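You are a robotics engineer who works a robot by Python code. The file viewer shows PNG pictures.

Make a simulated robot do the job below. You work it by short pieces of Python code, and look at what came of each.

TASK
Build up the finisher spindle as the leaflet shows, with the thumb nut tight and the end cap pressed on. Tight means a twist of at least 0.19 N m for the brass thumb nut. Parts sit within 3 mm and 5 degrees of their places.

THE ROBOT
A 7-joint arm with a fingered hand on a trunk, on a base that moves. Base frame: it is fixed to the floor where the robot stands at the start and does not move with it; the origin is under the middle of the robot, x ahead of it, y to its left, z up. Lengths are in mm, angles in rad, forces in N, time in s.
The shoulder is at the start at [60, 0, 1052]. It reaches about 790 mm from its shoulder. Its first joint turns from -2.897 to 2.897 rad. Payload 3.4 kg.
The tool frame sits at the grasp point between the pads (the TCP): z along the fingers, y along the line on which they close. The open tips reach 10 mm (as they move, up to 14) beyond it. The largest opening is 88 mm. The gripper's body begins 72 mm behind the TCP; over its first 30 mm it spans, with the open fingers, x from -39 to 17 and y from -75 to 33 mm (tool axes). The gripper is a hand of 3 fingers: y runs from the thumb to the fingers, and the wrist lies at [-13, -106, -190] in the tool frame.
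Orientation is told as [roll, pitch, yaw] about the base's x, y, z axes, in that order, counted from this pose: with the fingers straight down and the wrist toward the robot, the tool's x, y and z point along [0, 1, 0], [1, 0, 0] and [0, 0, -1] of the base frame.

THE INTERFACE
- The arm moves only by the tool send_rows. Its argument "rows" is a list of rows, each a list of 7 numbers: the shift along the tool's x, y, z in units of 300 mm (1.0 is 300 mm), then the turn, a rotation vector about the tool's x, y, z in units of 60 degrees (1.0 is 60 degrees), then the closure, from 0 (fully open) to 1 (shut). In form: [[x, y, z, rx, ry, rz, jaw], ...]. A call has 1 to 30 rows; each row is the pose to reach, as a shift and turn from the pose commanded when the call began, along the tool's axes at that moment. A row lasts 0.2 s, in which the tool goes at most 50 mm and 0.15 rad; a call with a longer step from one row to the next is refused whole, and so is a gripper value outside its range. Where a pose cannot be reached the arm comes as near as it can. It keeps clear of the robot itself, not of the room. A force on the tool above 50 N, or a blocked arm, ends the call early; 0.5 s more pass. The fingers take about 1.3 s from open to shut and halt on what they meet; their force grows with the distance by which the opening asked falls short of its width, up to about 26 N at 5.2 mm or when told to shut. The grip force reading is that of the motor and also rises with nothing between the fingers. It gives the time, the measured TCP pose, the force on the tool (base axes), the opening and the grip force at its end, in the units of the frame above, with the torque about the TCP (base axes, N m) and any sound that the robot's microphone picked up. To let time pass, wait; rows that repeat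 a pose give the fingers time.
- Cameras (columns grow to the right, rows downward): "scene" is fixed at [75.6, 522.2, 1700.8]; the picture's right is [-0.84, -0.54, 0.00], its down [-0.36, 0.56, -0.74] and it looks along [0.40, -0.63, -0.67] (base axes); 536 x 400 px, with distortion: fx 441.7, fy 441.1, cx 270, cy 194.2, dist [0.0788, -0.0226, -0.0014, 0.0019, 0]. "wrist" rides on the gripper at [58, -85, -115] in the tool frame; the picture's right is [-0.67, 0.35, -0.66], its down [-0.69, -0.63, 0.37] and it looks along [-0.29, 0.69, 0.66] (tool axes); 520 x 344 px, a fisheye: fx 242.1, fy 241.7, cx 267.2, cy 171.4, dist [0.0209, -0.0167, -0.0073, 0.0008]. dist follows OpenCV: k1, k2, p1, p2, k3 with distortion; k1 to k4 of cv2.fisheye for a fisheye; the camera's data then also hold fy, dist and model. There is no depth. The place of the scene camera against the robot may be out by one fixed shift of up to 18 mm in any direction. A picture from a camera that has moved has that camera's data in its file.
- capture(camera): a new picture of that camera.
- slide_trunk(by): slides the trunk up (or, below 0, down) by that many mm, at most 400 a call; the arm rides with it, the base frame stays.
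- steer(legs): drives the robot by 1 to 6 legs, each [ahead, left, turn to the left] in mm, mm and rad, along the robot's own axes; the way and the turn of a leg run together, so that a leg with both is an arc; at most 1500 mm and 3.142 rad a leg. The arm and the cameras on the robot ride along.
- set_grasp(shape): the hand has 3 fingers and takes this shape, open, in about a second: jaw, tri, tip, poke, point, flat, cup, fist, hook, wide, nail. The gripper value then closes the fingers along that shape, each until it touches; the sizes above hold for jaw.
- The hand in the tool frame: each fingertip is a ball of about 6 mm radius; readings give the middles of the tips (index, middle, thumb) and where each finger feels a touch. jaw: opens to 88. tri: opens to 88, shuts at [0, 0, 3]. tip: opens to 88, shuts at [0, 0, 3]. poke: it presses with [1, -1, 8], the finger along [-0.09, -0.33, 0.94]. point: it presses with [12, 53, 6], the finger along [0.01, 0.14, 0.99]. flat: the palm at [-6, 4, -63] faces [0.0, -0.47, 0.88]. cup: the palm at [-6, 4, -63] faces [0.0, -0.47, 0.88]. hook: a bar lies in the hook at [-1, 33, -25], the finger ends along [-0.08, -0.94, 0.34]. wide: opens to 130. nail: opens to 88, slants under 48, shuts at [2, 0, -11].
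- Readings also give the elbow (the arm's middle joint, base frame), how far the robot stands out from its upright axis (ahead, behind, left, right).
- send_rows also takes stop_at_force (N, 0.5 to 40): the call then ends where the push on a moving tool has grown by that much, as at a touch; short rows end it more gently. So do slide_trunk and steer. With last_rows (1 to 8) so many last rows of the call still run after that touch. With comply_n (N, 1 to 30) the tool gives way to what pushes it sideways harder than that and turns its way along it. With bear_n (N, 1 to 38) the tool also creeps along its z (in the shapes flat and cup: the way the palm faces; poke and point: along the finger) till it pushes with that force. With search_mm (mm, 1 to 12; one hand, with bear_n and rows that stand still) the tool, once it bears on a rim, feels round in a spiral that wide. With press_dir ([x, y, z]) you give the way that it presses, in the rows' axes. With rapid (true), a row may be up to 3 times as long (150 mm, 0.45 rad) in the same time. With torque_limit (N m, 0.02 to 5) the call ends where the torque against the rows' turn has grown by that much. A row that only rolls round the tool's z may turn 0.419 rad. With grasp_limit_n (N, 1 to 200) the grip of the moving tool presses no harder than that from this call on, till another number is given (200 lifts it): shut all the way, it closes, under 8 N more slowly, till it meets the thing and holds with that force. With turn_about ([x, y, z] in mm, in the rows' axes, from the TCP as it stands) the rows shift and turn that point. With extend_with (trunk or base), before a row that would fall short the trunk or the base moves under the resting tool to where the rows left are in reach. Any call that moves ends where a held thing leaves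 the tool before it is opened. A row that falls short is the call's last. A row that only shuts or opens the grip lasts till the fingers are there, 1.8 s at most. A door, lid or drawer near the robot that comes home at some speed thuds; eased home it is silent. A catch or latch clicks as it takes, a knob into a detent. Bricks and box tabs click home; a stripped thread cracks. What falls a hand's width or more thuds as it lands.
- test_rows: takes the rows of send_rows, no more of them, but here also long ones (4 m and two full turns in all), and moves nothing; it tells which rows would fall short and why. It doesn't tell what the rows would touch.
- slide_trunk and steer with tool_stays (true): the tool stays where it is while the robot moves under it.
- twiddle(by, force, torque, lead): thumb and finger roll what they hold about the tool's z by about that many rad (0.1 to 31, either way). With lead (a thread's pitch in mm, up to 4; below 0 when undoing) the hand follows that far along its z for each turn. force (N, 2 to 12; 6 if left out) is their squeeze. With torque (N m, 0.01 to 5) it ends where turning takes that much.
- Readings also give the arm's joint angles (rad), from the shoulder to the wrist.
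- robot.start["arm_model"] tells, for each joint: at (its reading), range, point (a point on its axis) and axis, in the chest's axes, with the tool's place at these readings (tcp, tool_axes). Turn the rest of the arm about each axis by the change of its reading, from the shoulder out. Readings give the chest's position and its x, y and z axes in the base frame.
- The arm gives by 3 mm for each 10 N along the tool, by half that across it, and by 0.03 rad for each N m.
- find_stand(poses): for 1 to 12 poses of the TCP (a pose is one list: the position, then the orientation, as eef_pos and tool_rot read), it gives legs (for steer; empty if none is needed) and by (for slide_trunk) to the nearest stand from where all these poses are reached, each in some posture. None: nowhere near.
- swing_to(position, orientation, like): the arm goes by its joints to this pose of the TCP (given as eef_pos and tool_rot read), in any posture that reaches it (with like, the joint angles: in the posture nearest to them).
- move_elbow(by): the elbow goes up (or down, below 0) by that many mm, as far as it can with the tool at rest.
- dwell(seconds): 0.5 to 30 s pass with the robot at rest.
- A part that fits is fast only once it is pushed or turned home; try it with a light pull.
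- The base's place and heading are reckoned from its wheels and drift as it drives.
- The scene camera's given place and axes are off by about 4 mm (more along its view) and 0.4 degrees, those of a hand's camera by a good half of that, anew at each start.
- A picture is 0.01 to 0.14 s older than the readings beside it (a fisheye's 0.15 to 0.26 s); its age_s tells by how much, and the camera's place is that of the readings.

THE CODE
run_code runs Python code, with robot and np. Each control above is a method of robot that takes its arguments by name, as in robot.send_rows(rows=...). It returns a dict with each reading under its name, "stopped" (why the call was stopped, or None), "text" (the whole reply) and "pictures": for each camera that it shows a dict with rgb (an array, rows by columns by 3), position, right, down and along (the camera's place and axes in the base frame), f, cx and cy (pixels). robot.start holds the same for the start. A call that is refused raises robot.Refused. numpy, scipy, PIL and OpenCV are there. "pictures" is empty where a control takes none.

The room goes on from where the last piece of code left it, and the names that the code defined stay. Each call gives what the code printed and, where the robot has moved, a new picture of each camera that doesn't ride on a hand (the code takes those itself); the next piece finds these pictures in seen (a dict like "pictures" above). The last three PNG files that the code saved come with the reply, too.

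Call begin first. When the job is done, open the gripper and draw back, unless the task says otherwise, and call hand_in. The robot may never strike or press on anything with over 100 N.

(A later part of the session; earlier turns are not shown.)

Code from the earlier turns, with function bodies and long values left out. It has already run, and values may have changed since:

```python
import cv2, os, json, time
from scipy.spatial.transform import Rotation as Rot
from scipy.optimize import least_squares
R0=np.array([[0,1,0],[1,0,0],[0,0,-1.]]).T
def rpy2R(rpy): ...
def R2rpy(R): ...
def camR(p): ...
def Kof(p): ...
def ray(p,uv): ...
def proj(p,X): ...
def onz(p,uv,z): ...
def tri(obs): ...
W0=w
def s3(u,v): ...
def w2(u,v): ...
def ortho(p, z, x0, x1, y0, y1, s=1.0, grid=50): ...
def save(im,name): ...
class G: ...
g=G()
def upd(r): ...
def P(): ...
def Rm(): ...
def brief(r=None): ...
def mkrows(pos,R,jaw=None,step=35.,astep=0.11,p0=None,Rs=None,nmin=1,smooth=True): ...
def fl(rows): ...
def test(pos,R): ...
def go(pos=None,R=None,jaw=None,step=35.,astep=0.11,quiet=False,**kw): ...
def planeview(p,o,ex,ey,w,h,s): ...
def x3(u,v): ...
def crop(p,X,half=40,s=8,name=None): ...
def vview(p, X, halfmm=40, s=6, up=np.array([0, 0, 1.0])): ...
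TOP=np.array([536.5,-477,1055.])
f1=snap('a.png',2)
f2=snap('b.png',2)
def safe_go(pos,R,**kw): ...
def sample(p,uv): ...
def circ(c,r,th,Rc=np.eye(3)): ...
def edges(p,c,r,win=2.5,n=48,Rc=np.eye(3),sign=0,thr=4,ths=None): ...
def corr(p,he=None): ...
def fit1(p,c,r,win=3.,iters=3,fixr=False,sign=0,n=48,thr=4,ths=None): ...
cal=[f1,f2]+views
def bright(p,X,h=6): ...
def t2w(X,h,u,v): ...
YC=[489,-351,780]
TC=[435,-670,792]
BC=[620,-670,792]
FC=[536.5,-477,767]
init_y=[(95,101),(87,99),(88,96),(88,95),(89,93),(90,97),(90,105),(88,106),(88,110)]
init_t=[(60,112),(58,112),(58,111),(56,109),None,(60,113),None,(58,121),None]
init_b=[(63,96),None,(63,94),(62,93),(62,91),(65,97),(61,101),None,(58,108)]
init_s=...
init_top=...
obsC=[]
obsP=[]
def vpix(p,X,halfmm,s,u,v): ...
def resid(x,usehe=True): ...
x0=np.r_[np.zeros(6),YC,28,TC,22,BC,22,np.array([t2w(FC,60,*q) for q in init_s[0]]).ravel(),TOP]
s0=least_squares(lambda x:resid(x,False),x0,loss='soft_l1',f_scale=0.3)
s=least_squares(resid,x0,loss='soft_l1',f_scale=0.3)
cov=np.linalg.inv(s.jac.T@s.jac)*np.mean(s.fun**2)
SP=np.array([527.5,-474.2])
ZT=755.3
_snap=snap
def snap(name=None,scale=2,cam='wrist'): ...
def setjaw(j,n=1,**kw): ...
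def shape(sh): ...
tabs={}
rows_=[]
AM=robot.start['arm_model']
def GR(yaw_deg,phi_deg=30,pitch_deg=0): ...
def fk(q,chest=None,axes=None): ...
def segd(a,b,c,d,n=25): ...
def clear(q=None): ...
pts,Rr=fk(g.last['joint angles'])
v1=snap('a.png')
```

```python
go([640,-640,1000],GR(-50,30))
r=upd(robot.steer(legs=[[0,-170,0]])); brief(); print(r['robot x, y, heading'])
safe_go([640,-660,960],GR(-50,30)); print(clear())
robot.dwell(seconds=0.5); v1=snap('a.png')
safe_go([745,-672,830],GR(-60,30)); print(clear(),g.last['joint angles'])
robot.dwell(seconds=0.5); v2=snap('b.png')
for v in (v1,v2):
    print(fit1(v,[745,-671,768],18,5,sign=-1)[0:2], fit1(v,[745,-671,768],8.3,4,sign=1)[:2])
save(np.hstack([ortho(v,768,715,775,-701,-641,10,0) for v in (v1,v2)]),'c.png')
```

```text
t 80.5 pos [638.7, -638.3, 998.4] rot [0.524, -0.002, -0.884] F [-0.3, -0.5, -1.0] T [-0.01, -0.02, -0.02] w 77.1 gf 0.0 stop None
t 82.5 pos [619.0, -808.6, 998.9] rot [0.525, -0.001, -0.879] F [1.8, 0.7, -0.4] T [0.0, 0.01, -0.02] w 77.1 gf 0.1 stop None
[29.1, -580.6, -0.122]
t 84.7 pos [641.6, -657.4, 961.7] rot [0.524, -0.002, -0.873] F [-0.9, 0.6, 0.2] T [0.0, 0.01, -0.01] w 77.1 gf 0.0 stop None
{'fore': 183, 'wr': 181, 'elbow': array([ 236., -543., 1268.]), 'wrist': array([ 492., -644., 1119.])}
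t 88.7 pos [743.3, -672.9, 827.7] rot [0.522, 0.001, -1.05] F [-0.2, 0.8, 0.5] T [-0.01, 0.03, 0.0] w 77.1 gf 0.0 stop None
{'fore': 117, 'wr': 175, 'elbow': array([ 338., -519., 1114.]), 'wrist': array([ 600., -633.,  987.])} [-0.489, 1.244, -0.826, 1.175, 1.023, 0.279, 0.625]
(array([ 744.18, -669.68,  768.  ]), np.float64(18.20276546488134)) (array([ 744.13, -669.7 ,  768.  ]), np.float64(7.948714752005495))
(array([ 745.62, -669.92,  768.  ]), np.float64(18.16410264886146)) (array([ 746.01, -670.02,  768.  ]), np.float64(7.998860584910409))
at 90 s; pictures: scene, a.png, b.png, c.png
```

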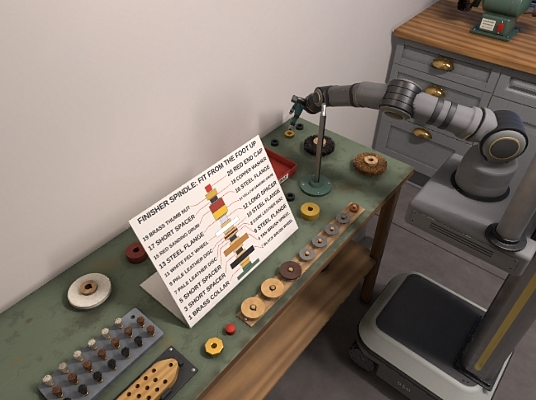

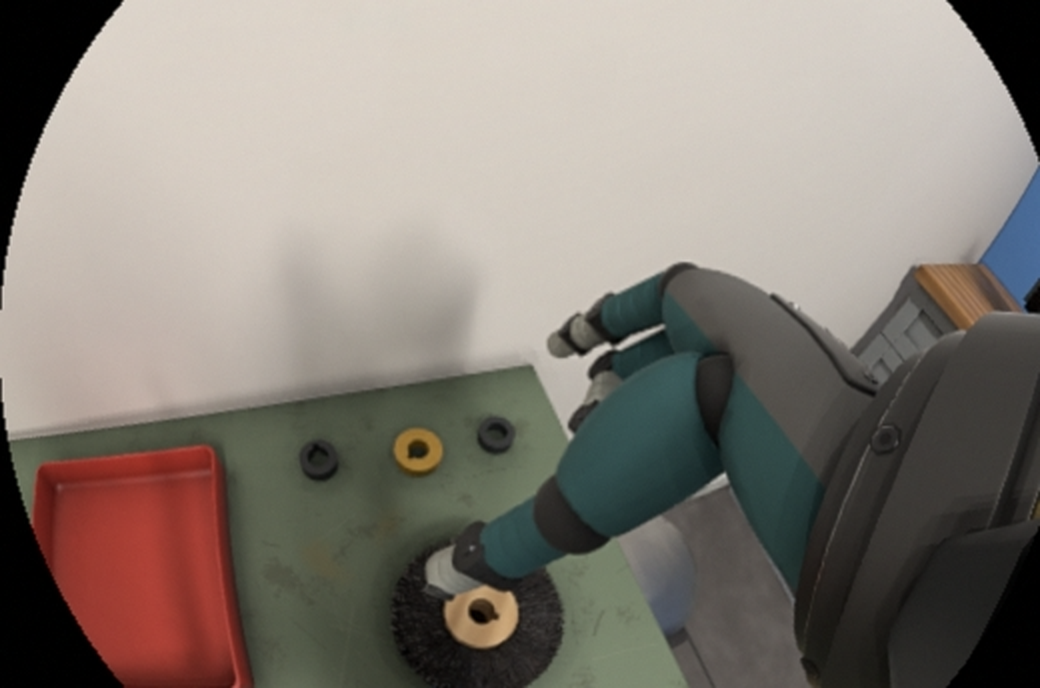

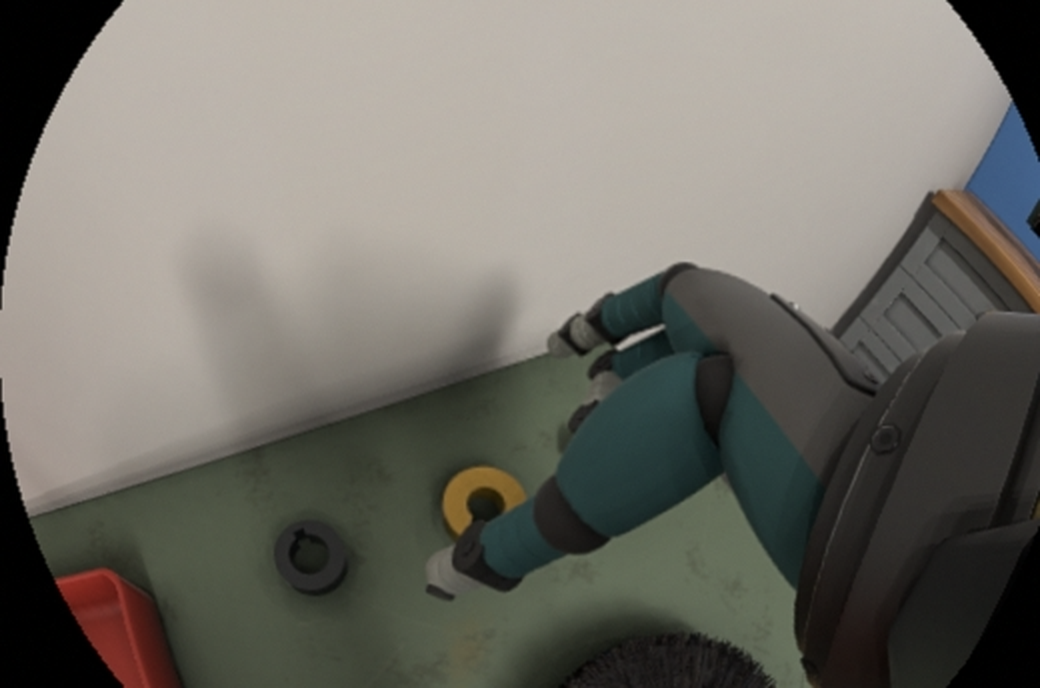

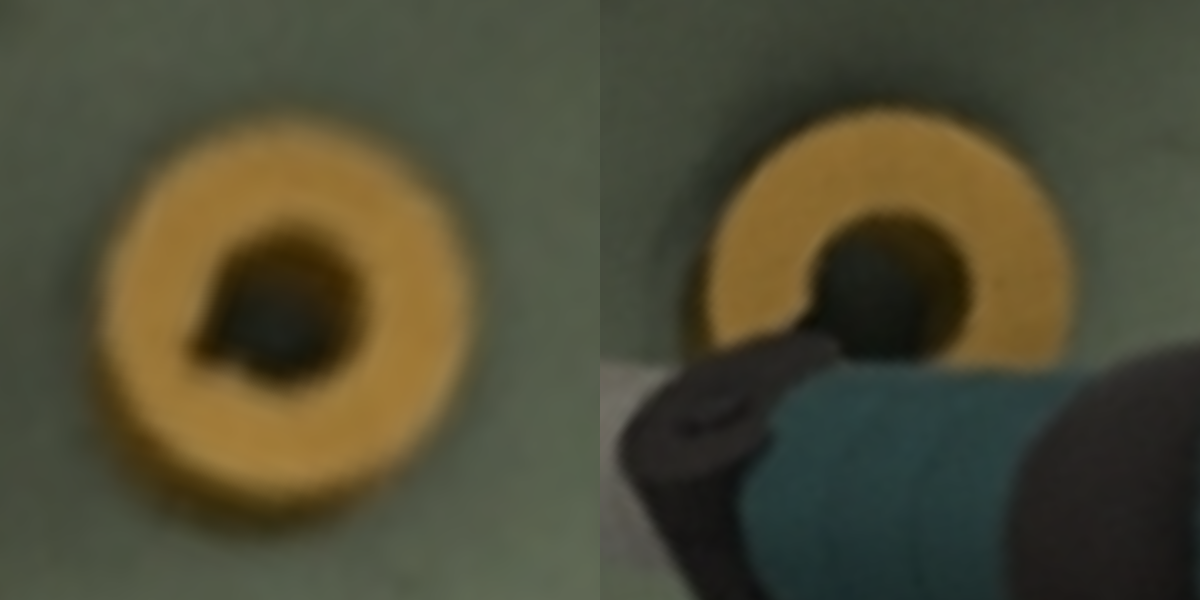

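```python
def fine(pos,R,tol=0.35,atol=0.004,n=3,quiet=True,**kw):
    pos=np.array(pos,float)
    for i in range(n):
        e=np.linalg.norm(pos-P()); ea=np.linalg.norm(Rot.from_matrix(Rm().T@R).as_rotvec())
        if e<tol and ea<atol: break
        r=go(pos,R,quiet=True,**kw)
        if r['stopped']: break
    if not quiet: brief()
    return pos-P()
def rel(d,R=None,n=None,step=10.,**kw):
    # relative move in base axes
    rows=mkrows(P()+np.array(d,float),Rm() if R is None else R,step=step,nmin=n or 1)
    r=upd(robot.send_rows(rows=fl(rows),**kw)); return r
def tipsw():
    return P()+np.array(g.last['fingertips'])@Rm().T
def F(): return np.array(g.last['contact_force'],float)
def dw(s=0.5): return upd(robot.dwell(seconds=s))
setjaw(0.38,2); print(g.last['width'],g.last['fingertips'])
Rg=GR(-60,30); PIN=np.array([0,0,3.3])
C=np.array([745.6,-669.9,0])
go(C+[0,0,790]-Rg@PIN,Rg,step=20); print(fine(C+[0,0,778]-Rg@PIN,Rg,quiet=False))
v3=snap('a.png'); print(fit1(v3,[745,-671,768],18,3,sign=-1)[0:2],fit1(v3,[745,-671,768],8.3,3,sign=1)[:2]); print(clear())
r=rel([0,0,-22],step=2,stop_at_force=2.0); brief(); print(tipsw()); print(r['text'])
```

```text
55.1 [[0.1, 32.8, 2.4], [-6.4, -2.7, -40.0], [0.7, -32.6, 2.4]]
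t 95.3 pos [745.3, -671.3, 793.2] rot [0.525, 0.001, -1.05] F [0.2, 0.5, 0.2] T [0.0, -0.01, -0.03] w 55.2 gf 0.1 stop None
t 97.0 pos [745.2, -671.0, 780.1] rot [0.526, 0.001, -1.048] F [-0.2, -0.2, -1.1] T [-0.02, 0.04, -0.02] w 55.2 gf 0.0 stop None
[-1.03  0.27  0.76]
(array([ 746.8 , -668.69,  768.  ]), np.float64(18.106609050301373)) (array([ 746.49, -668.71,  768.  ]), np.float64(8.225553226696194))
{'fore': 117, 'wr': 173, 'elbow': array([ 346., -525., 1084.]), 'wrist': array([ 601., -631.,  938.])}
t 99.1 pos [746.0, -669.3, 770.4] rot [0.526, 0.003, -1.048] F [0.7, -0.6, 0.5] T [0.03, 0.04, -0.04] w 52.5 gf 0.1 stop stopped in row 8: the force on the tool changed by as much as was asked; the commanded pose now lies on the row's line, as far along as the tool got
[[ 763.49 -697.07  768.28]
 [ 722.5  -679.83  801.79]
 [ 729.59 -639.74  768.97]]
time: 99.1
eef_pos: [746.0, -669.3, 770.4]
tool_rot: [0.526, 0.003, -1.048]
contact_force: [0.7, -0.6, 0.5]
torque: [0.03, 0.04, -0.04]
width: 52.5
grasp_force: 0.1
shape: tip
fingertips: [[0.1, 32.8, 2.4], [-6.4, -2.7, -40.0], [-0.3, -33.8, 1.6]]
joint angles: [-0.438, 1.381, -0.764, 1.075, 1.038, 0.202, 0.648]
elbow: [345.8, -527.1, 1078.0]
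joints allow a turn about the tool's z of: [0.524, 0.0]
trunk travel left (down, up): [-525.0, 65.0]
robot x, y, heading: [29.2, -580.4, -0.122]
stands out: [750.0, 262.0, 259.0, 262.0]
chest position: [31.5, -579.3, 1052.2]
chest axes: [[0.9927, -0.1205, -0.0002], [0.1205, 0.9927, -0.0007], [0.0003, 0.0007, 1.0]]
stopped in row 8: the force on the tool changed by as much as was asked; the commanded pose now lies on the row's line, as far along as the tool got
at 99 s; pictures: scene, a.png
```

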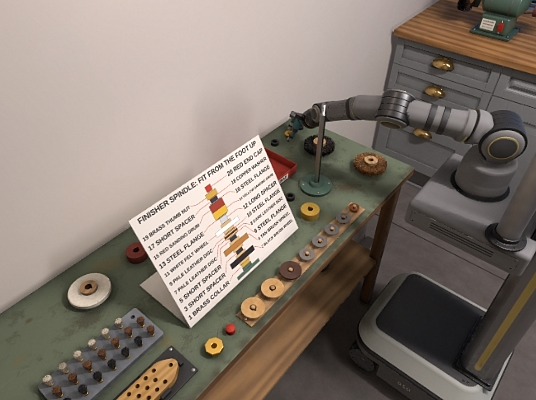

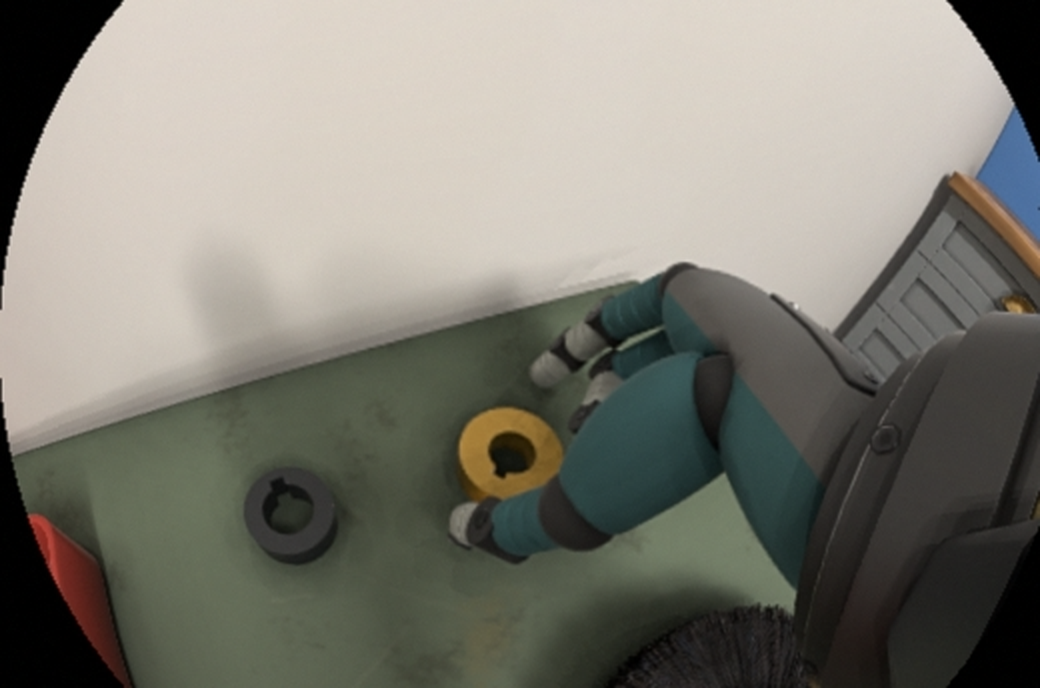

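```python
v4=snap('a.png',3)
for k in range(4):
    r=rel([0,0,-1.5],step=0.75,stop_at_force=5.0); r=dw(); brief(); print(tipsw()[[0,2]].ravel(),r['fingertips'],[l for l in r['text'].split('\n') if 'touch' in l])
    if F()[2]>2.5: break
v5=snap('b.png',3)
```

```text
t 100.5 pos [745.9, -669.4, 770.5] rot [0.527, 0.004, -1.049] F [-2.0, -0.3, 2.3] T [0.1, 0.0, 0.05] w 55.7 gf 0.1 stop None
[ 763.37 -697.18  768.34  729.89 -639.6   767.38] [[0.1, 32.8, 2.4], [-6.4, -2.7, -40.0], [-0.8, -33.8, 3.3]] ['touch: [-, -, [-4.4, -36.8, 8.4]]']
t 101.6 pos [744.6, -669.7, 770.8] rot [0.527, 0.002, -1.049] F [-1.3, 0.2, 3.4] T [-0.01, -0.01, -0.01] w 52.4 gf 0.0 stop None
[ 762.07 -697.49  768.71  728.42 -639.55  769.14] [[0.1, 32.8, 2.4], [-6.4, -2.7, -40.0], [0.0, -34.2, 2.0]] ['touch: [[-4.2, 35.5, 8.9], -, [-3.0, -37.4, 9.3]]']
at 102 s; pictures: scene, a.png, b.png
```

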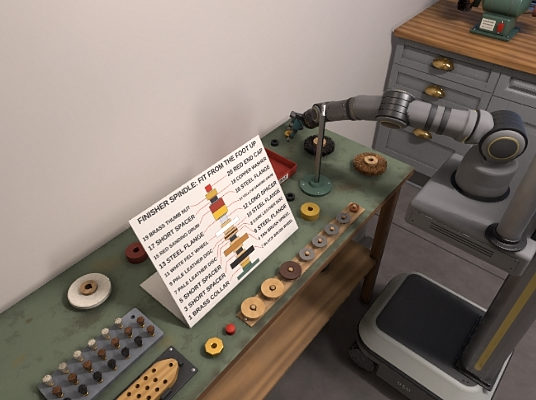

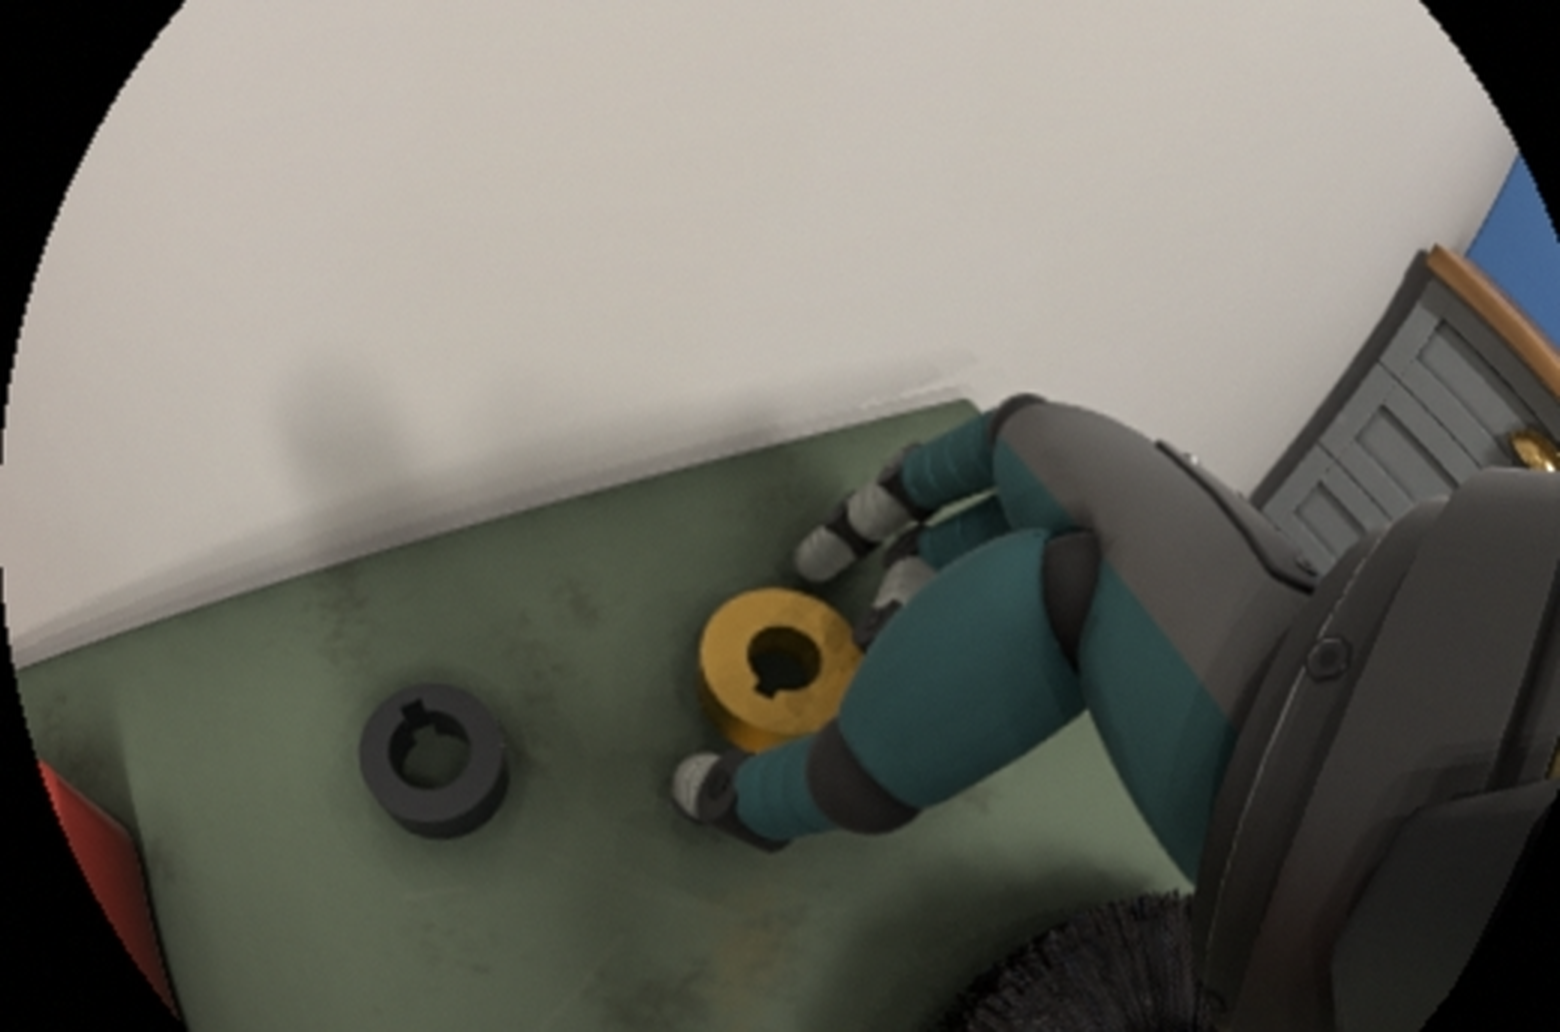

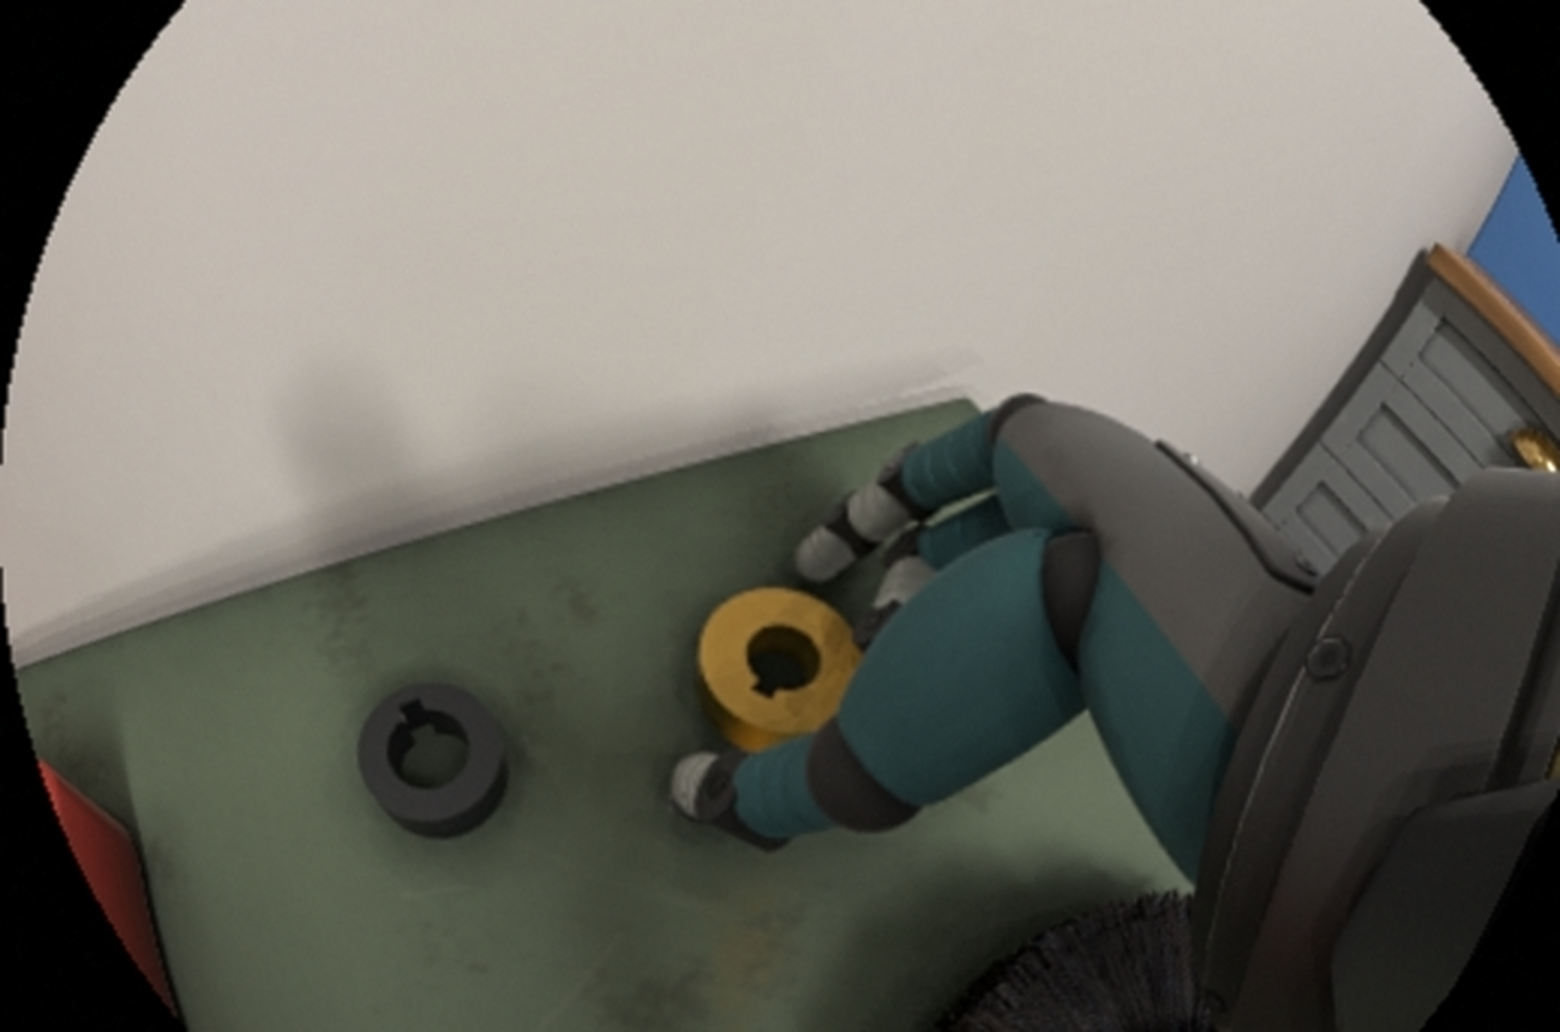

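```python
rel([0,0,40],step=15); go([660,-680,900],GR(-55,30))
cal2=[]
mid=np.array([518,-655,792.])
import itertools
rng=np.random.default_rng(1)
def campose(R,target,dist,px=(215,150)):
    # tool position so that target shows at pixel px at range dist
    q=dict(f=242.1,fy=241.7,cx=267.2,cy=171.4,dist=W0['dist'],model='fisheye',right=RC[:,0],down=RC[:,1],along=RC[:,2])
    d=R@ray(q,px); return np.array(target)-d*dist-R@TCAM
RC=np.mean([v['R'].T@camR(v) for v in g.shots if v['model']=='fisheye'],axis=0); u_,_,vt_=np.linalg.svd(RC); RC=u_@vt_
TCAM=np.mean([v['R'].T@(v['position']-v['tcp']) for v in g.shots if v['model']=='fisheye'],axis=0); print(RC,TCAM)
for yaw,phi,pit in [(-55,45,0),(-55,45,-25),(-55,20,-30),(-40,0,-30),(-40,0,0),(-40,-15,-15),(-20,20,-30),(-10,45,-20),(-10,50,10),(-10,25,15),(-30,35,20),(-70,40,10),(-80,25,-15),(-80,50,-20)]:
    R_=GR(yaw,phi,pit); p_=campose(R_,mid,300,(190,190))
    t=test(p_,R_); print(yaw,phi,pit,p_.round(),(p_+R_@[-13,-106,-190]).round(),(p_+R_@TCAM).round(),t[:50].replace('\n',' '))
```

```text
t 104.1 pos [658.1, -681.9, 898.7] rot [0.522, 0.0, -0.956] F [0.4, 0.3, -0.2] T [-0.02, -0.02, -0.01] w 52.5 gf 0.1 stop None
[[-0.67 -0.69 -0.29]
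 [ 0.35 -0.63  0.69]
 [-0.66  0.37  0.66]] [  58.47  -85.56 -113.53]
-55 45 0 [ 383. -670.  876.] [ 205. -666. 1001.] [ 302. -622.  998.] would fall short: row 4, 5 (row 4: joint 4 at its 
-55 45 -25 [ 366. -646.  841.] [ 163. -606.  910.] [ 260. -563.  915.] would fall short: row 3, 4, 5 (row 3: joint 4 at i
-55 20 -30 [ 390. -599.  869.] [ 224. -496.  967.] [ 325. -477.  936.] would fall short: row 4, 5 (row 4: joint 4 at its 
-40 0 -30 [ 404. -591.  884.] [ 253. -481.  996.] [ 341. -463.  940.] would fall short: row 5 (row 5: joint 4 at its end
-40 0 0 [ 452. -632.  936.] [ 363. -574. 1126.] [ 425. -532. 1049.] every row is in reach fingertips at the last pose,
-40 -15 -15 [ 450. -580.  916.] [ 358. -455. 1069.] [ 423. -446.  985.] every row is in reach fingertips at the last pose,
-20 20 -30 [ 381. -682.  869.] [ 186. -693.  967.] [ 257. -620.  936.] would fall short: row 4, 5 (row 4: joint 4 at its 
-10 45 -20 [ 409. -757.  849.] [ 244. -873.  930.] [ 282. -774.  934.] every row is in reach fingertips at the last pose,
-10 50 10 [ 446. -770.  876.] [ 335. -907. 1005.] [ 374. -808. 1007.] every row is in reach fingertips at the last pose,
-10 25 15 [ 472. -731.  925.] [ 398. -812. 1113.] [ 424. -718. 1070.] every row is in reach fingertips at the last pose,
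-30 35 20 [ 445. -731.  912.] [ 342. -810. 1087.] [ 404. -727. 1060.] every row is in reach fingertips at the last pose,
-70 40 10 [ 397. -648.  896.] [ 246. -618. 1050.] [ 349. -599. 1034.] would fall short: row 4, 5 (row 4: joint 4 at its 
-80 25 -15 [ 420. -577.  891.] [ 304. -450. 1025.] [ 405. -462.  992.] every row is in reach fingertips at the last pose,
-80 50 -20 [ 379. -592.  839.] [ 203. -483.  908.] [ 309. -482.  920.] would fall short: row 4, 5 (row 4: joint 4 at its
at 104 s; pictures: scene
```

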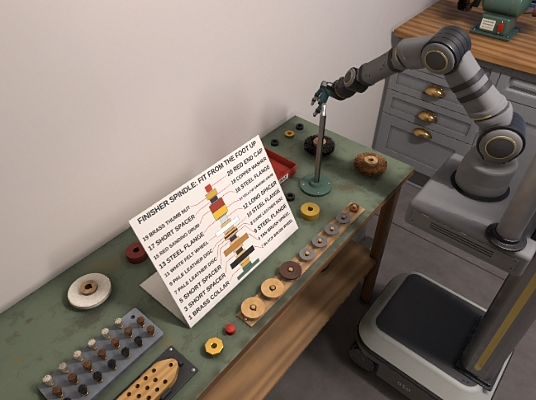

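```python
def handpts(p,R):
    loc=np.array([[0,0,10],[0,50,0],[0,-50,0],[0,55,-50],[0,-55,-50],[58,-85,-115],[30,-85,-115],[-13,-106,-190],[-10,-50,-110],[-10,-80,-150]])
    return p+loc@R.T
def spclear(p,R):
    H=handpts(p,R); dz=np.clip(H[:,2]-1062,0,None)
    return np.min(np.hypot(np.linalg.norm(H[:,:2]-SP,axis=1),dz))
mid=np.array([680,-665,780.])
for yaw,phi,pit in [(-55,45,0),(-55,45,-25),(-45,20,-30),(-30,0,-30),(-30,0,0),(-20,-15,-15),(-20,20,-30),(-10,45,-20),(-10,50,10),(-10,25,15),(-30,35,20),(-60,40,10),(-60,25,-15),(-40,50,-20),(10,20,-20),(10,0,0)]:
    R_=GR(yaw,phi,pit); p_=campose(R_,mid,260,(190,170))
    t=test(p_,R_); ok=t.startswith('every') and spclear(p_,R_)>100 and p_[2]>835
    print(yaw,phi,pit,p_.round(),round(spclear(p_,R_)),ok)
    if ok:
        go(p_,R_,quiet=True); dw(); cal2.append(snap()); print('   ',clear())
ims=[v['rgb'] for v in cal2]
while len(ims)<16: ims.append(ims[0]*0)
save(cv2.resize(np.vstack([np.hstack(ims[i*4:i*4+4]) for i in range(4)]),None,fx=0.75,fy=0.75,interpolation=cv2.INTER_AREA),'a.png')
```

```text
-55 45 0 [ 562. -676.  822.] 161 False
-55 45 -25 [ 555. -666.  793.] 135 False
-45 20 -30 [ 562. -654.  821.] 89 False
-30 0 -30 [ 570. -652.  839.] 75 False
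-30 0 0 [ 608. -673.  882.] 112 True
    {'fore': 152, 'wr': 157, 'elbow': array([ 269., -516., 1233.]), 'wrist': array([ 512., -629., 1073.])}
-20 -15 -15 [ 595. -650.  871.] 59 False
-20 20 -30 [ 568. -705.  821.] 189 False
-10 45 -20 [ 594. -754.  799.] 273 False
-10 50 10 [ 610. -761.  822.] 280 False
-10 25 15 [ 629. -740.  867.] 259 True
    {'fore': 293, 'wr': 332, 'elbow': array([ 306., -673., 1178.]), 'wrist': array([ 554., -819., 1056.])}
-30 35 20 [ 603. -729.  855.] 234 True
    {'fore': 300, 'wr': 317, 'elbow': array([ 287., -665., 1210.]), 'wrist': array([ 502., -807., 1033.])}
-60 40 10 [ 570. -672.  840.] 156 True
    {'fore': 225, 'wr': 216, 'elbow': array([ 262., -583., 1253.]), 'wrist': array([ 415., -669.,  995.])}
-60 25 -15 [ 571. -641.  837.] 65 False
-40 50 -20 [ 561. -704.  791.] 200 False
10 20 -20 [ 612. -754.  836.] 289 True
    {'fore': 295, 'wr': 354, 'elbow': array([ 320., -665., 1158.]), 'wrist': array([ 471., -857.,  963.])}
10 0 0 [ 630. -718.  882.] 202 True
    {'fore': 230, 'wr': 270, 'elbow': array([ 306., -574., 1205.]), 'wrist': array([ 529., -747., 1073.])}
at 119 s; pictures: scene, a.png
```

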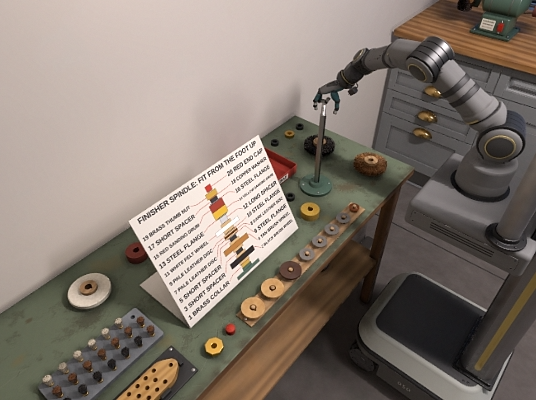

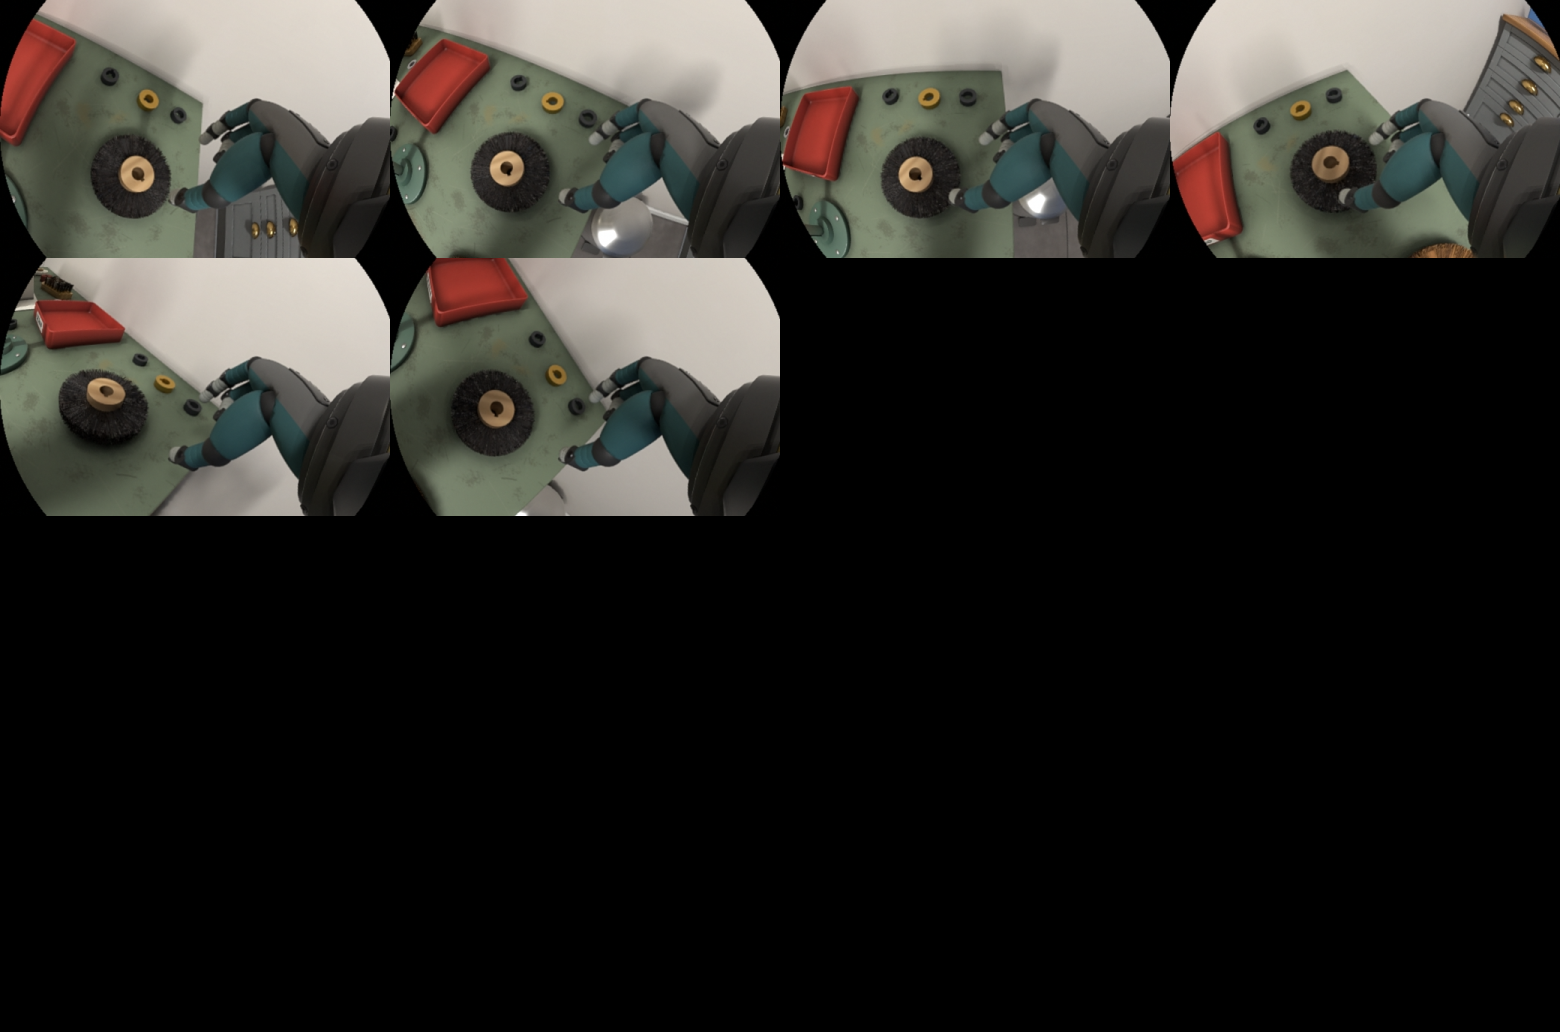

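```python
for yaw,phi,pit,px,dist in [(-10,50,10,(200,200),290),(-10,55,-10,(200,240),270),(-30,60,0,(190,240),260),(-55,55,0,(180,250),250),(-40,45,-25,(170,270),260),(-20,20,-30,(190,230),270),(0,0,-30,(200,200),270),(10,-15,-15,(230,150),270)]:
    R_=GR(yaw,phi,pit); p_=campose(R_,mid,dist,px)
    t=test(p_,R_); ok=t.startswith('every') and spclear(p_,R_)>100 and p_[2]>835
    print(yaw,phi,pit,p_.round(),round(spclear(p_,R_)),ok)
    if ok:
        go(p_,R_,quiet=True); dw(); cal2.append(snap()); print('   ',clear())
allv=cal2+[v1,v2,v3,v4]
obs2=[]
for i,v in enumerate(allv):
    for k,(C_,r_,sg) in enumerate([([745.6,-669.5,768],18.1,-1),([745.6,-669.5,768],8.2,1),([614,-656,790],22.4,-1),([614,-656,790],8.2,1)]):
        u=proj(v,C_)
        if not(20<u[0]<400 and 15<u[1]<330): continue
        o=fit1(v,C_,r_,4,sign=sg,fixr=True)
        if o is None: continue
        o=fit1(v,o[0],r_,1.8,sign=sg)
        if o and o[3]>0.55 and abs(o[1]-r_)<0.8: obs2.append((i,k,o[2])); print(i,k,o[0],round(o[1],2),round(o[3],2))
```

```text
-10 50 10 [ 618. -764.  868.] 284 True
    {'fore': 304, 'wr': 390, 'elbow': array([ 322., -688., 1129.]), 'wrist': array([ 510., -900.,  996.])}
-10 55 -10 [ 634. -753.  861.] 276 True
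    {'fore': 317, 'wr': 382, 'elbow': array([ 317., -704., 1121.]), 'wrist': array([ 487., -893.,  939.])}
-30 60 0 [ 623. -751.  845.] 257 True
    {'fore': 310, 'wr': 353, 'elbow': array([ 313., -683., 1157.]), 'wrist': array([ 447., -848.,  928.])}
-55 55 0 [ 607. -729.  848.] 220 True
    {'fore': 269, 'wr': 274, 'elbow': array([ 296., -624., 1213.]), 'wrist': array([ 414., -735.,  946.])}
-40 45 -25 [ 613. -724.  882.] 202 True
    {'fore': 264, 'wr': 274, 'elbow': array([ 299., -605., 1212.]), 'wrist': array([ 407., -738.,  951.])}
-20 20 -30 [ 593. -680.  876.] 156 True
    {'fore': 243, 'wr': 229, 'elbow': array([ 279., -564., 1234.]), 'wrist': array([ 399., -691.,  975.])}
0 0 -30 [ 580. -678.  857.] 165 True
    {'fore': 239, 'wr': 228, 'elbow': array([ 286., -549., 1224.]), 'wrist': array([ 394., -691.,  967.])}
10 -15 -15 [ 565. -690.  836.] 172 True
    {'fore': 225, 'wr': 220, 'elbow': array([ 279., -529., 1227.]), 'wrist': array([ 410., -682.,  988.])}
0 0 [ 745.05 -669.95  768.  ] 18.19 1.0
0 1 [ 745.22 -669.88  768.  ] 8.03 0.94
0 2 [ 614.4  -657.13  790.  ] 22.46 0.98
0 3 [ 614.38 -657.06  790.  ] 8.24 0.96
1 0 [ 743.74 -668.73  768.  ] 18.21 1.0
1 1 [ 743.76 -668.7   768.  ] 8.03 0.96
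1 2 [ 612.89 -654.56  790.  ] 22.42 0.98
1 3 [ 612.89 -654.6   790.  ] 8.16 0.94
2 0 [ 744.44 -667.81  768.  ] 18.15 0.94
2 1 [ 744.26 -667.82  768.  ] 8.08 0.94
2 2 [ 613.39 -653.35  790.  ] 22.47 1.0
2 3 [ 613.43 -653.45  790.  ] 8.32 0.94
3 0 [ 747.74 -668.75  768.  ] 18.29 0.96
3 1 [ 747.74 -668.74  768.  ] 8.13 0.96
3 2 [ 616.95 -655.16  790.  ] 22.65 1.0
3 3 [ 616.91 -655.13  790.  ] 8.27 0.92
4 0 [ 745.89 -669.78  768.  ] 18.07 0.88
4 1 [ 746.22 -669.71  768.  ] 7.87 0.83
4 2 [ 617.26 -654.51  790.  ] 22.47 0.98
4 3 [ 617.24 -654.55  790.  ] 8.31 0.94
5 0 [ 743.91 -669.86  768.  ] 18.08 0.9
5 1 [ 743.93 -669.71  768.  ] 8.0 0.96
5 2 [ 613.95 -656.1   790.  ] 22.46 0.98
5 3 [ 613.81 -656.13  790.  ] 8.19 0.94
6 0 [ 745.37 -667.52  768.  ] 18.42 0.98
6 1 [ 745.26 -667.35  768.  ] 8.04 0.9
6 2 [ 613.89 -652.56  790.  ] 22.58 0.98
6 3 [ 613.91 -652.55  790.  ] 8.17 0.96
7 0 [ 746.25 -667.09  768.  ] 18.29 0.88
7 1 [ 746.44 -666.75  768.  ] 7.96 0.92
7 2 [ 615.25 -651.64  790.  ] 22.64 0.98
7 3 [ 615.23 -651.71  790.  ] 8.22 0.92
8 0 [ 746.29 -667.31  768.  ] 18.32 0.9
8 1 [ 746.58 -667.49  768.  ] 7.74 0.85
8 2 [ 615.31 -652.32  790.  ] 22.65 0.98
8 3 [ 615.17 -652.46  790.  ] 8.29 0.94
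9 0 [ 746.31 -668.19  768.  ] 18.23 0.96
9 1 [ 746.53 -668.01  768.  ] 8.05 0.92
9 2 [ 616.34 -653.95  790.  ] 22.47 1.0
9 3 [ 616.2  -654.01  790.  ] 8.27 0.94
10 0 [ 747.24 -669.82  768.  ] 18.16 1.0
10 1 [ 747.54 -669.9   768.  ] 7.9 0.9
10 2 [ 617.46 -655.8   790.  ] 22.46 1.0
10 3 [ 617.38 -655.85  790.  ] 8.29 0.92
11 0 [ 745.97 -670.49  768.  ] 18.13 0.94
11 1 [ 745.98 -670.18  768.  ] 7.81 0.85
11 2 [ 616.91 -657.36  790.  ] 22.56 1.0
11 3 [ 616.69 -657.34  790.  ] 8.3 0.94
12 0 [ 746.13 -670.33  768.  ] 18.3 0.73
12 1 [ 746.17 -670.33  768.  ] 7.63 0.73
12 2 [ 618.05 -657.49  790.  ] 22.69 1.0
12 3 [ 617.78 -657.55  790.  ] 8.32 0.94
13 0 [ 744.37 -669.89  768.  ] 17.93 0.75
13 1 [ 744.19 -670.16  768.  ] 7.77 0.69
13 2 [ 617.47 -656.81  790.  ] 22.64 0.96
13 3 [ 617.27 -656.78  790.  ] 8.34 0.88
14 0 [ 744.17 -669.68  768.  ] 18.2 0.98
14 1 [ 744.14 -669.69  768.  ] 7.95 0.92
14 2 [ 612.67 -656.04  790.  ] 22.44 0.65
14 3 [ 613.23 -656.27  790.  ] 8.15 0.92
15 0 [ 745.63 -669.9   768.  ] 18.17 0.71
15 1 [ 746.   -670.03  768.  ] 7.99 0.9
16 0 [ 746.79 -668.68  768.  ] 18.11 0.81
16 1 [ 746.49 -668.7   768.  ] 8.23 0.96
17 0 [ 745.77 -669.84  768.  ] 18.12 0.79
17 1 [ 745.69 -669.8   768.  ] 8.16 0.96
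at 135 s; pictures: scene
```

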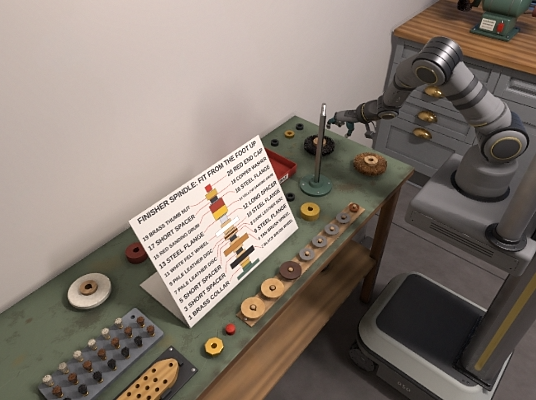

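```python
def corr2(p,he,dp):
    q=corr(p,he); Rn=Rot.from_rotvec(dp[3:]).as_matrix()
    q['position']=p['tcp']+Rn@(q['position']-p['tcp'])+dp[:3]
    q['right'],q['down'],q['along']=Rn@q['right'],Rn@q['down'],Rn@q['along']; return q
n1,n2=len(cal),len(allv)
def res2(x):
    he=x[:6]; Cs=x[6:18].reshape(3,4); Ps=x[18:33].reshape(5,3); D=x[33:43]; dp=x[43:].reshape(-1,6); out=[]
    c1=[corr2(v,he,dp[i]) for i,v in enumerate(cal)]; c2=[corr2(v,he,dp[n1+i]) for i,v in enumerate(allv)]
    for i,k,uv in obsC:
        X=onz(c1[i],uv[::2],Cs[k,2]); dist=np.linalg.norm(Cs[k,:3]-c1[i]['position'])
        out.append((np.linalg.norm(X[:,:2]-Cs[k,:2],axis=1)-Cs[k,3])*242/dist/0.5)
    for i,k,uv in obsP: out.append((proj(c1[i],Ps[k])-uv)/0.3)
    for i,k,uv in obs2:
        c=D[:3] if k<2 else D[3:6]; X=onz(c2[i],uv[::2],c[2]); dist=np.linalg.norm(c-c2[i]['position'])
        out.append((np.linalg.norm(X[:,:2]-c[:2],axis=1)-D[6+k])*242/dist/0.5)
    out+= [he[:3]/3,he[3:]/0.005,(dp[:,:3]/0.7).ravel(),(dp[:,3:]/0.0015).ravel()]
    return np.concatenate(out)
x0=np.r_[s.x,745.6,-669.5,768,614,-656,790,18.1,8.1,22.4,8.2,np.zeros(6*(n1+n2))]
t0=time.time(); s2=least_squares(res2,x0,x_scale='jac',max_nfev=8); print(time.time()-t0)
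x=s2.x; cov=np.linalg.inv(s2.jac.T@s2.jac); sd=np.sqrt(np.diag(cov))
print('he',x[:3],x[3:6]*1000,'sd',sd[:3],sd[3:6]*1000,'tool',RC@x[:3]); print(x[6:18].reshape(3,4)); print(x[18:33].reshape(5,3)); print(x[33:43],sd[33:43])
print(x[43:].reshape(-1,6)*[1,1,1,1000,1000,1000])
```

```text
32.01295709609985
he [-0.72 -2.54 -3.99] [0.03 0.56 1.92] sd [0.39 0.42 0.61] [1.14 0.87 1.12] tool [ 3.36 -1.43 -3.09]
[[ 481.29 -349.99  782.83   28.12]
 [ 420.75 -654.7   794.75   22.24]
 [ 613.57 -656.21  795.36   22.47]]
[[ 559.41 -449.28  770.21]
 [ 552.28 -506.67  769.56]
 [ 494.22 -499.34  768.87]
 [ 501.74 -441.78  769.91]
 [ 528.26 -474.01 1061.71]]
[ 744.96 -670.14  770.46  613.92 -655.97  794.62   18.12    8.01   22.24    8.15] [0.42 0.3  0.45 0.41 0.33 0.42 0.05 0.04 0.06 0.03]
[[-1.09  0.62  1.12  0.64  0.7  -2.99]
 [ 0.47 -0.68 -1.1  -1.01 -0.8  -1.59]
 [ 0.03 -0.61 -0.87 -0.36  0.43  1.56]
 [-0.1   0.01 -0.47 -0.89 -0.7   1.53]
 [ 0.14  0.66  0.2  -0.05  0.76  1.12]
 [-0.39  0.26 -0.77 -0.57  0.    1.3 ]
 [ 0.3  -0.8   0.45 -0.22  0.33 -0.96]
 [-0.34  0.44  0.23  1.05  0.27  0.51]
 [ 0.97  0.09  1.22  0.25 -1.2  -0.07]
 [-0.5   0.04 -0.14  0.15  0.36  0.42]
 [ 0.26 -0.05  0.42  0.11 -0.04 -0.5 ]
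 [ 0.53 -0.32  0.24  0.09 -0.45  0.19]
 [-0.68  0.11 -0.44  0.04 -0.07  0.  ]
 [-1.57  0.28  0.31  0.39 -0.98  0.42]
 [ 0.16 -0.33  0.28 -0.13 -0.26 -0.25]
 [ 0.47  0.34 -0.16 -0.08  0.75 -0.79]
 [ 0.55 -0.26 -0.27 -0.06  0.77 -0.6 ]
 [ 0.95  0.1  -0.   -0.06  1.15 -0.8 ]
 [ 0.02 -0.41  0.58 -0.13 -0.32 -0.49]
 [-0.49  0.47  0.14  0.3   0.03  0.37]
 [ 0.06  0.73  0.1   0.04 -0.44 -0.27]
 [ 0.02  0.26 -0.06  0.05  0.09 -0.4 ]
 [-0.13 -0.72  0.29  0.01 -0.55  2.01]
 [ 1.61  0.22 -0.25  0.37 -0.98  0.75]
 [-0.38  0.5   0.12  0.06 -0.06  0.01]
 [-0.84 -1.16 -0.7   0.2   0.43  0.  ]
 [-0.04  0.18 -0.45  0.14  0.08 -0.  ]]
at 135 s; pictures: none, as the robot has not moved
```

```python
HE=x[:6].copy(); ZT=759.5; ZTOP=1061.7
go([620,-700,900],GR(-40,25),quiet=True)
Rg=GR(-60,30); C=np.array([745.0,-670.1,0])
go(C+[0,0,850]-Rg@PIN,Rg,quiet=True); go(C+[0,0,790]-Rg@PIN,Rg,step=20,quiet=True); fine(C+[0,0,780]-Rg@PIN,Rg,tol=0.8,n=2); dw()
v=snap(); o=fit1(v,[745,-670,770.7],18.1,3,sign=-1); o2=fit1(v,[745,-670,770.7],8.2,3,sign=1); print(o[:2],o2[:2]); print('pinch',P()+Rm()@PIN)
d=(o[0]+o2[0])/2-(P()+Rm()@PIN); d[2]=0; print(d)
rel(d+[0,0,-4],step=3)
r=rel([0,0,-12],step=1.5,stop_at_force=2.5); brief(); print(r.get('touch'))
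rel([0,0,1.0]); dw(); brief()
v=snap('a.png',3); o=fit1(v,[745,-670,770.7],18.1,3,sign=-1); print(o[:2],'pinch',P()+Rm()@PIN, Rm().T@(o[0]-P()))
```

```text
(array([ 743.84, -670.01,  770.7 ]), np.float64(18.082815135489966)) (array([ 743.71, -669.94,  770.7 ]), np.float64(8.152310361597817))
pinch [ 745.14 -669.98  780.25]
[-1.37  0.    0.  ]
t 146.0 pos [742.8, -670.6, 770.6] rot [0.528, -0.002, -1.046] F [0.2, -1.3, 2.0] T [0.03, 0.02, 0.02] w 54.5 gf 0.0 stop stopped in row 9: the force on the tool changed by as much as was asked; the commanded pose now lies on the row's line, as far along as the tool got
[None, None, [-4.3, -37.1, 9.0]]
t 146.8 pos [742.2, -669.2, 771.4] rot [0.528, -0.004, -1.046] F [-0.5, 0.9, 0.0] T [-0.01, 0.02, 0.0] w 56.7 gf 0.1 stop None
(array([ 745.12, -671.04,  770.7 ]), np.float64(18.10699215891755)) pinch [ 743.64 -668.38  768.55] [1.02 3.05 1.42]
at 147 s; pictures: scene, a.png
```

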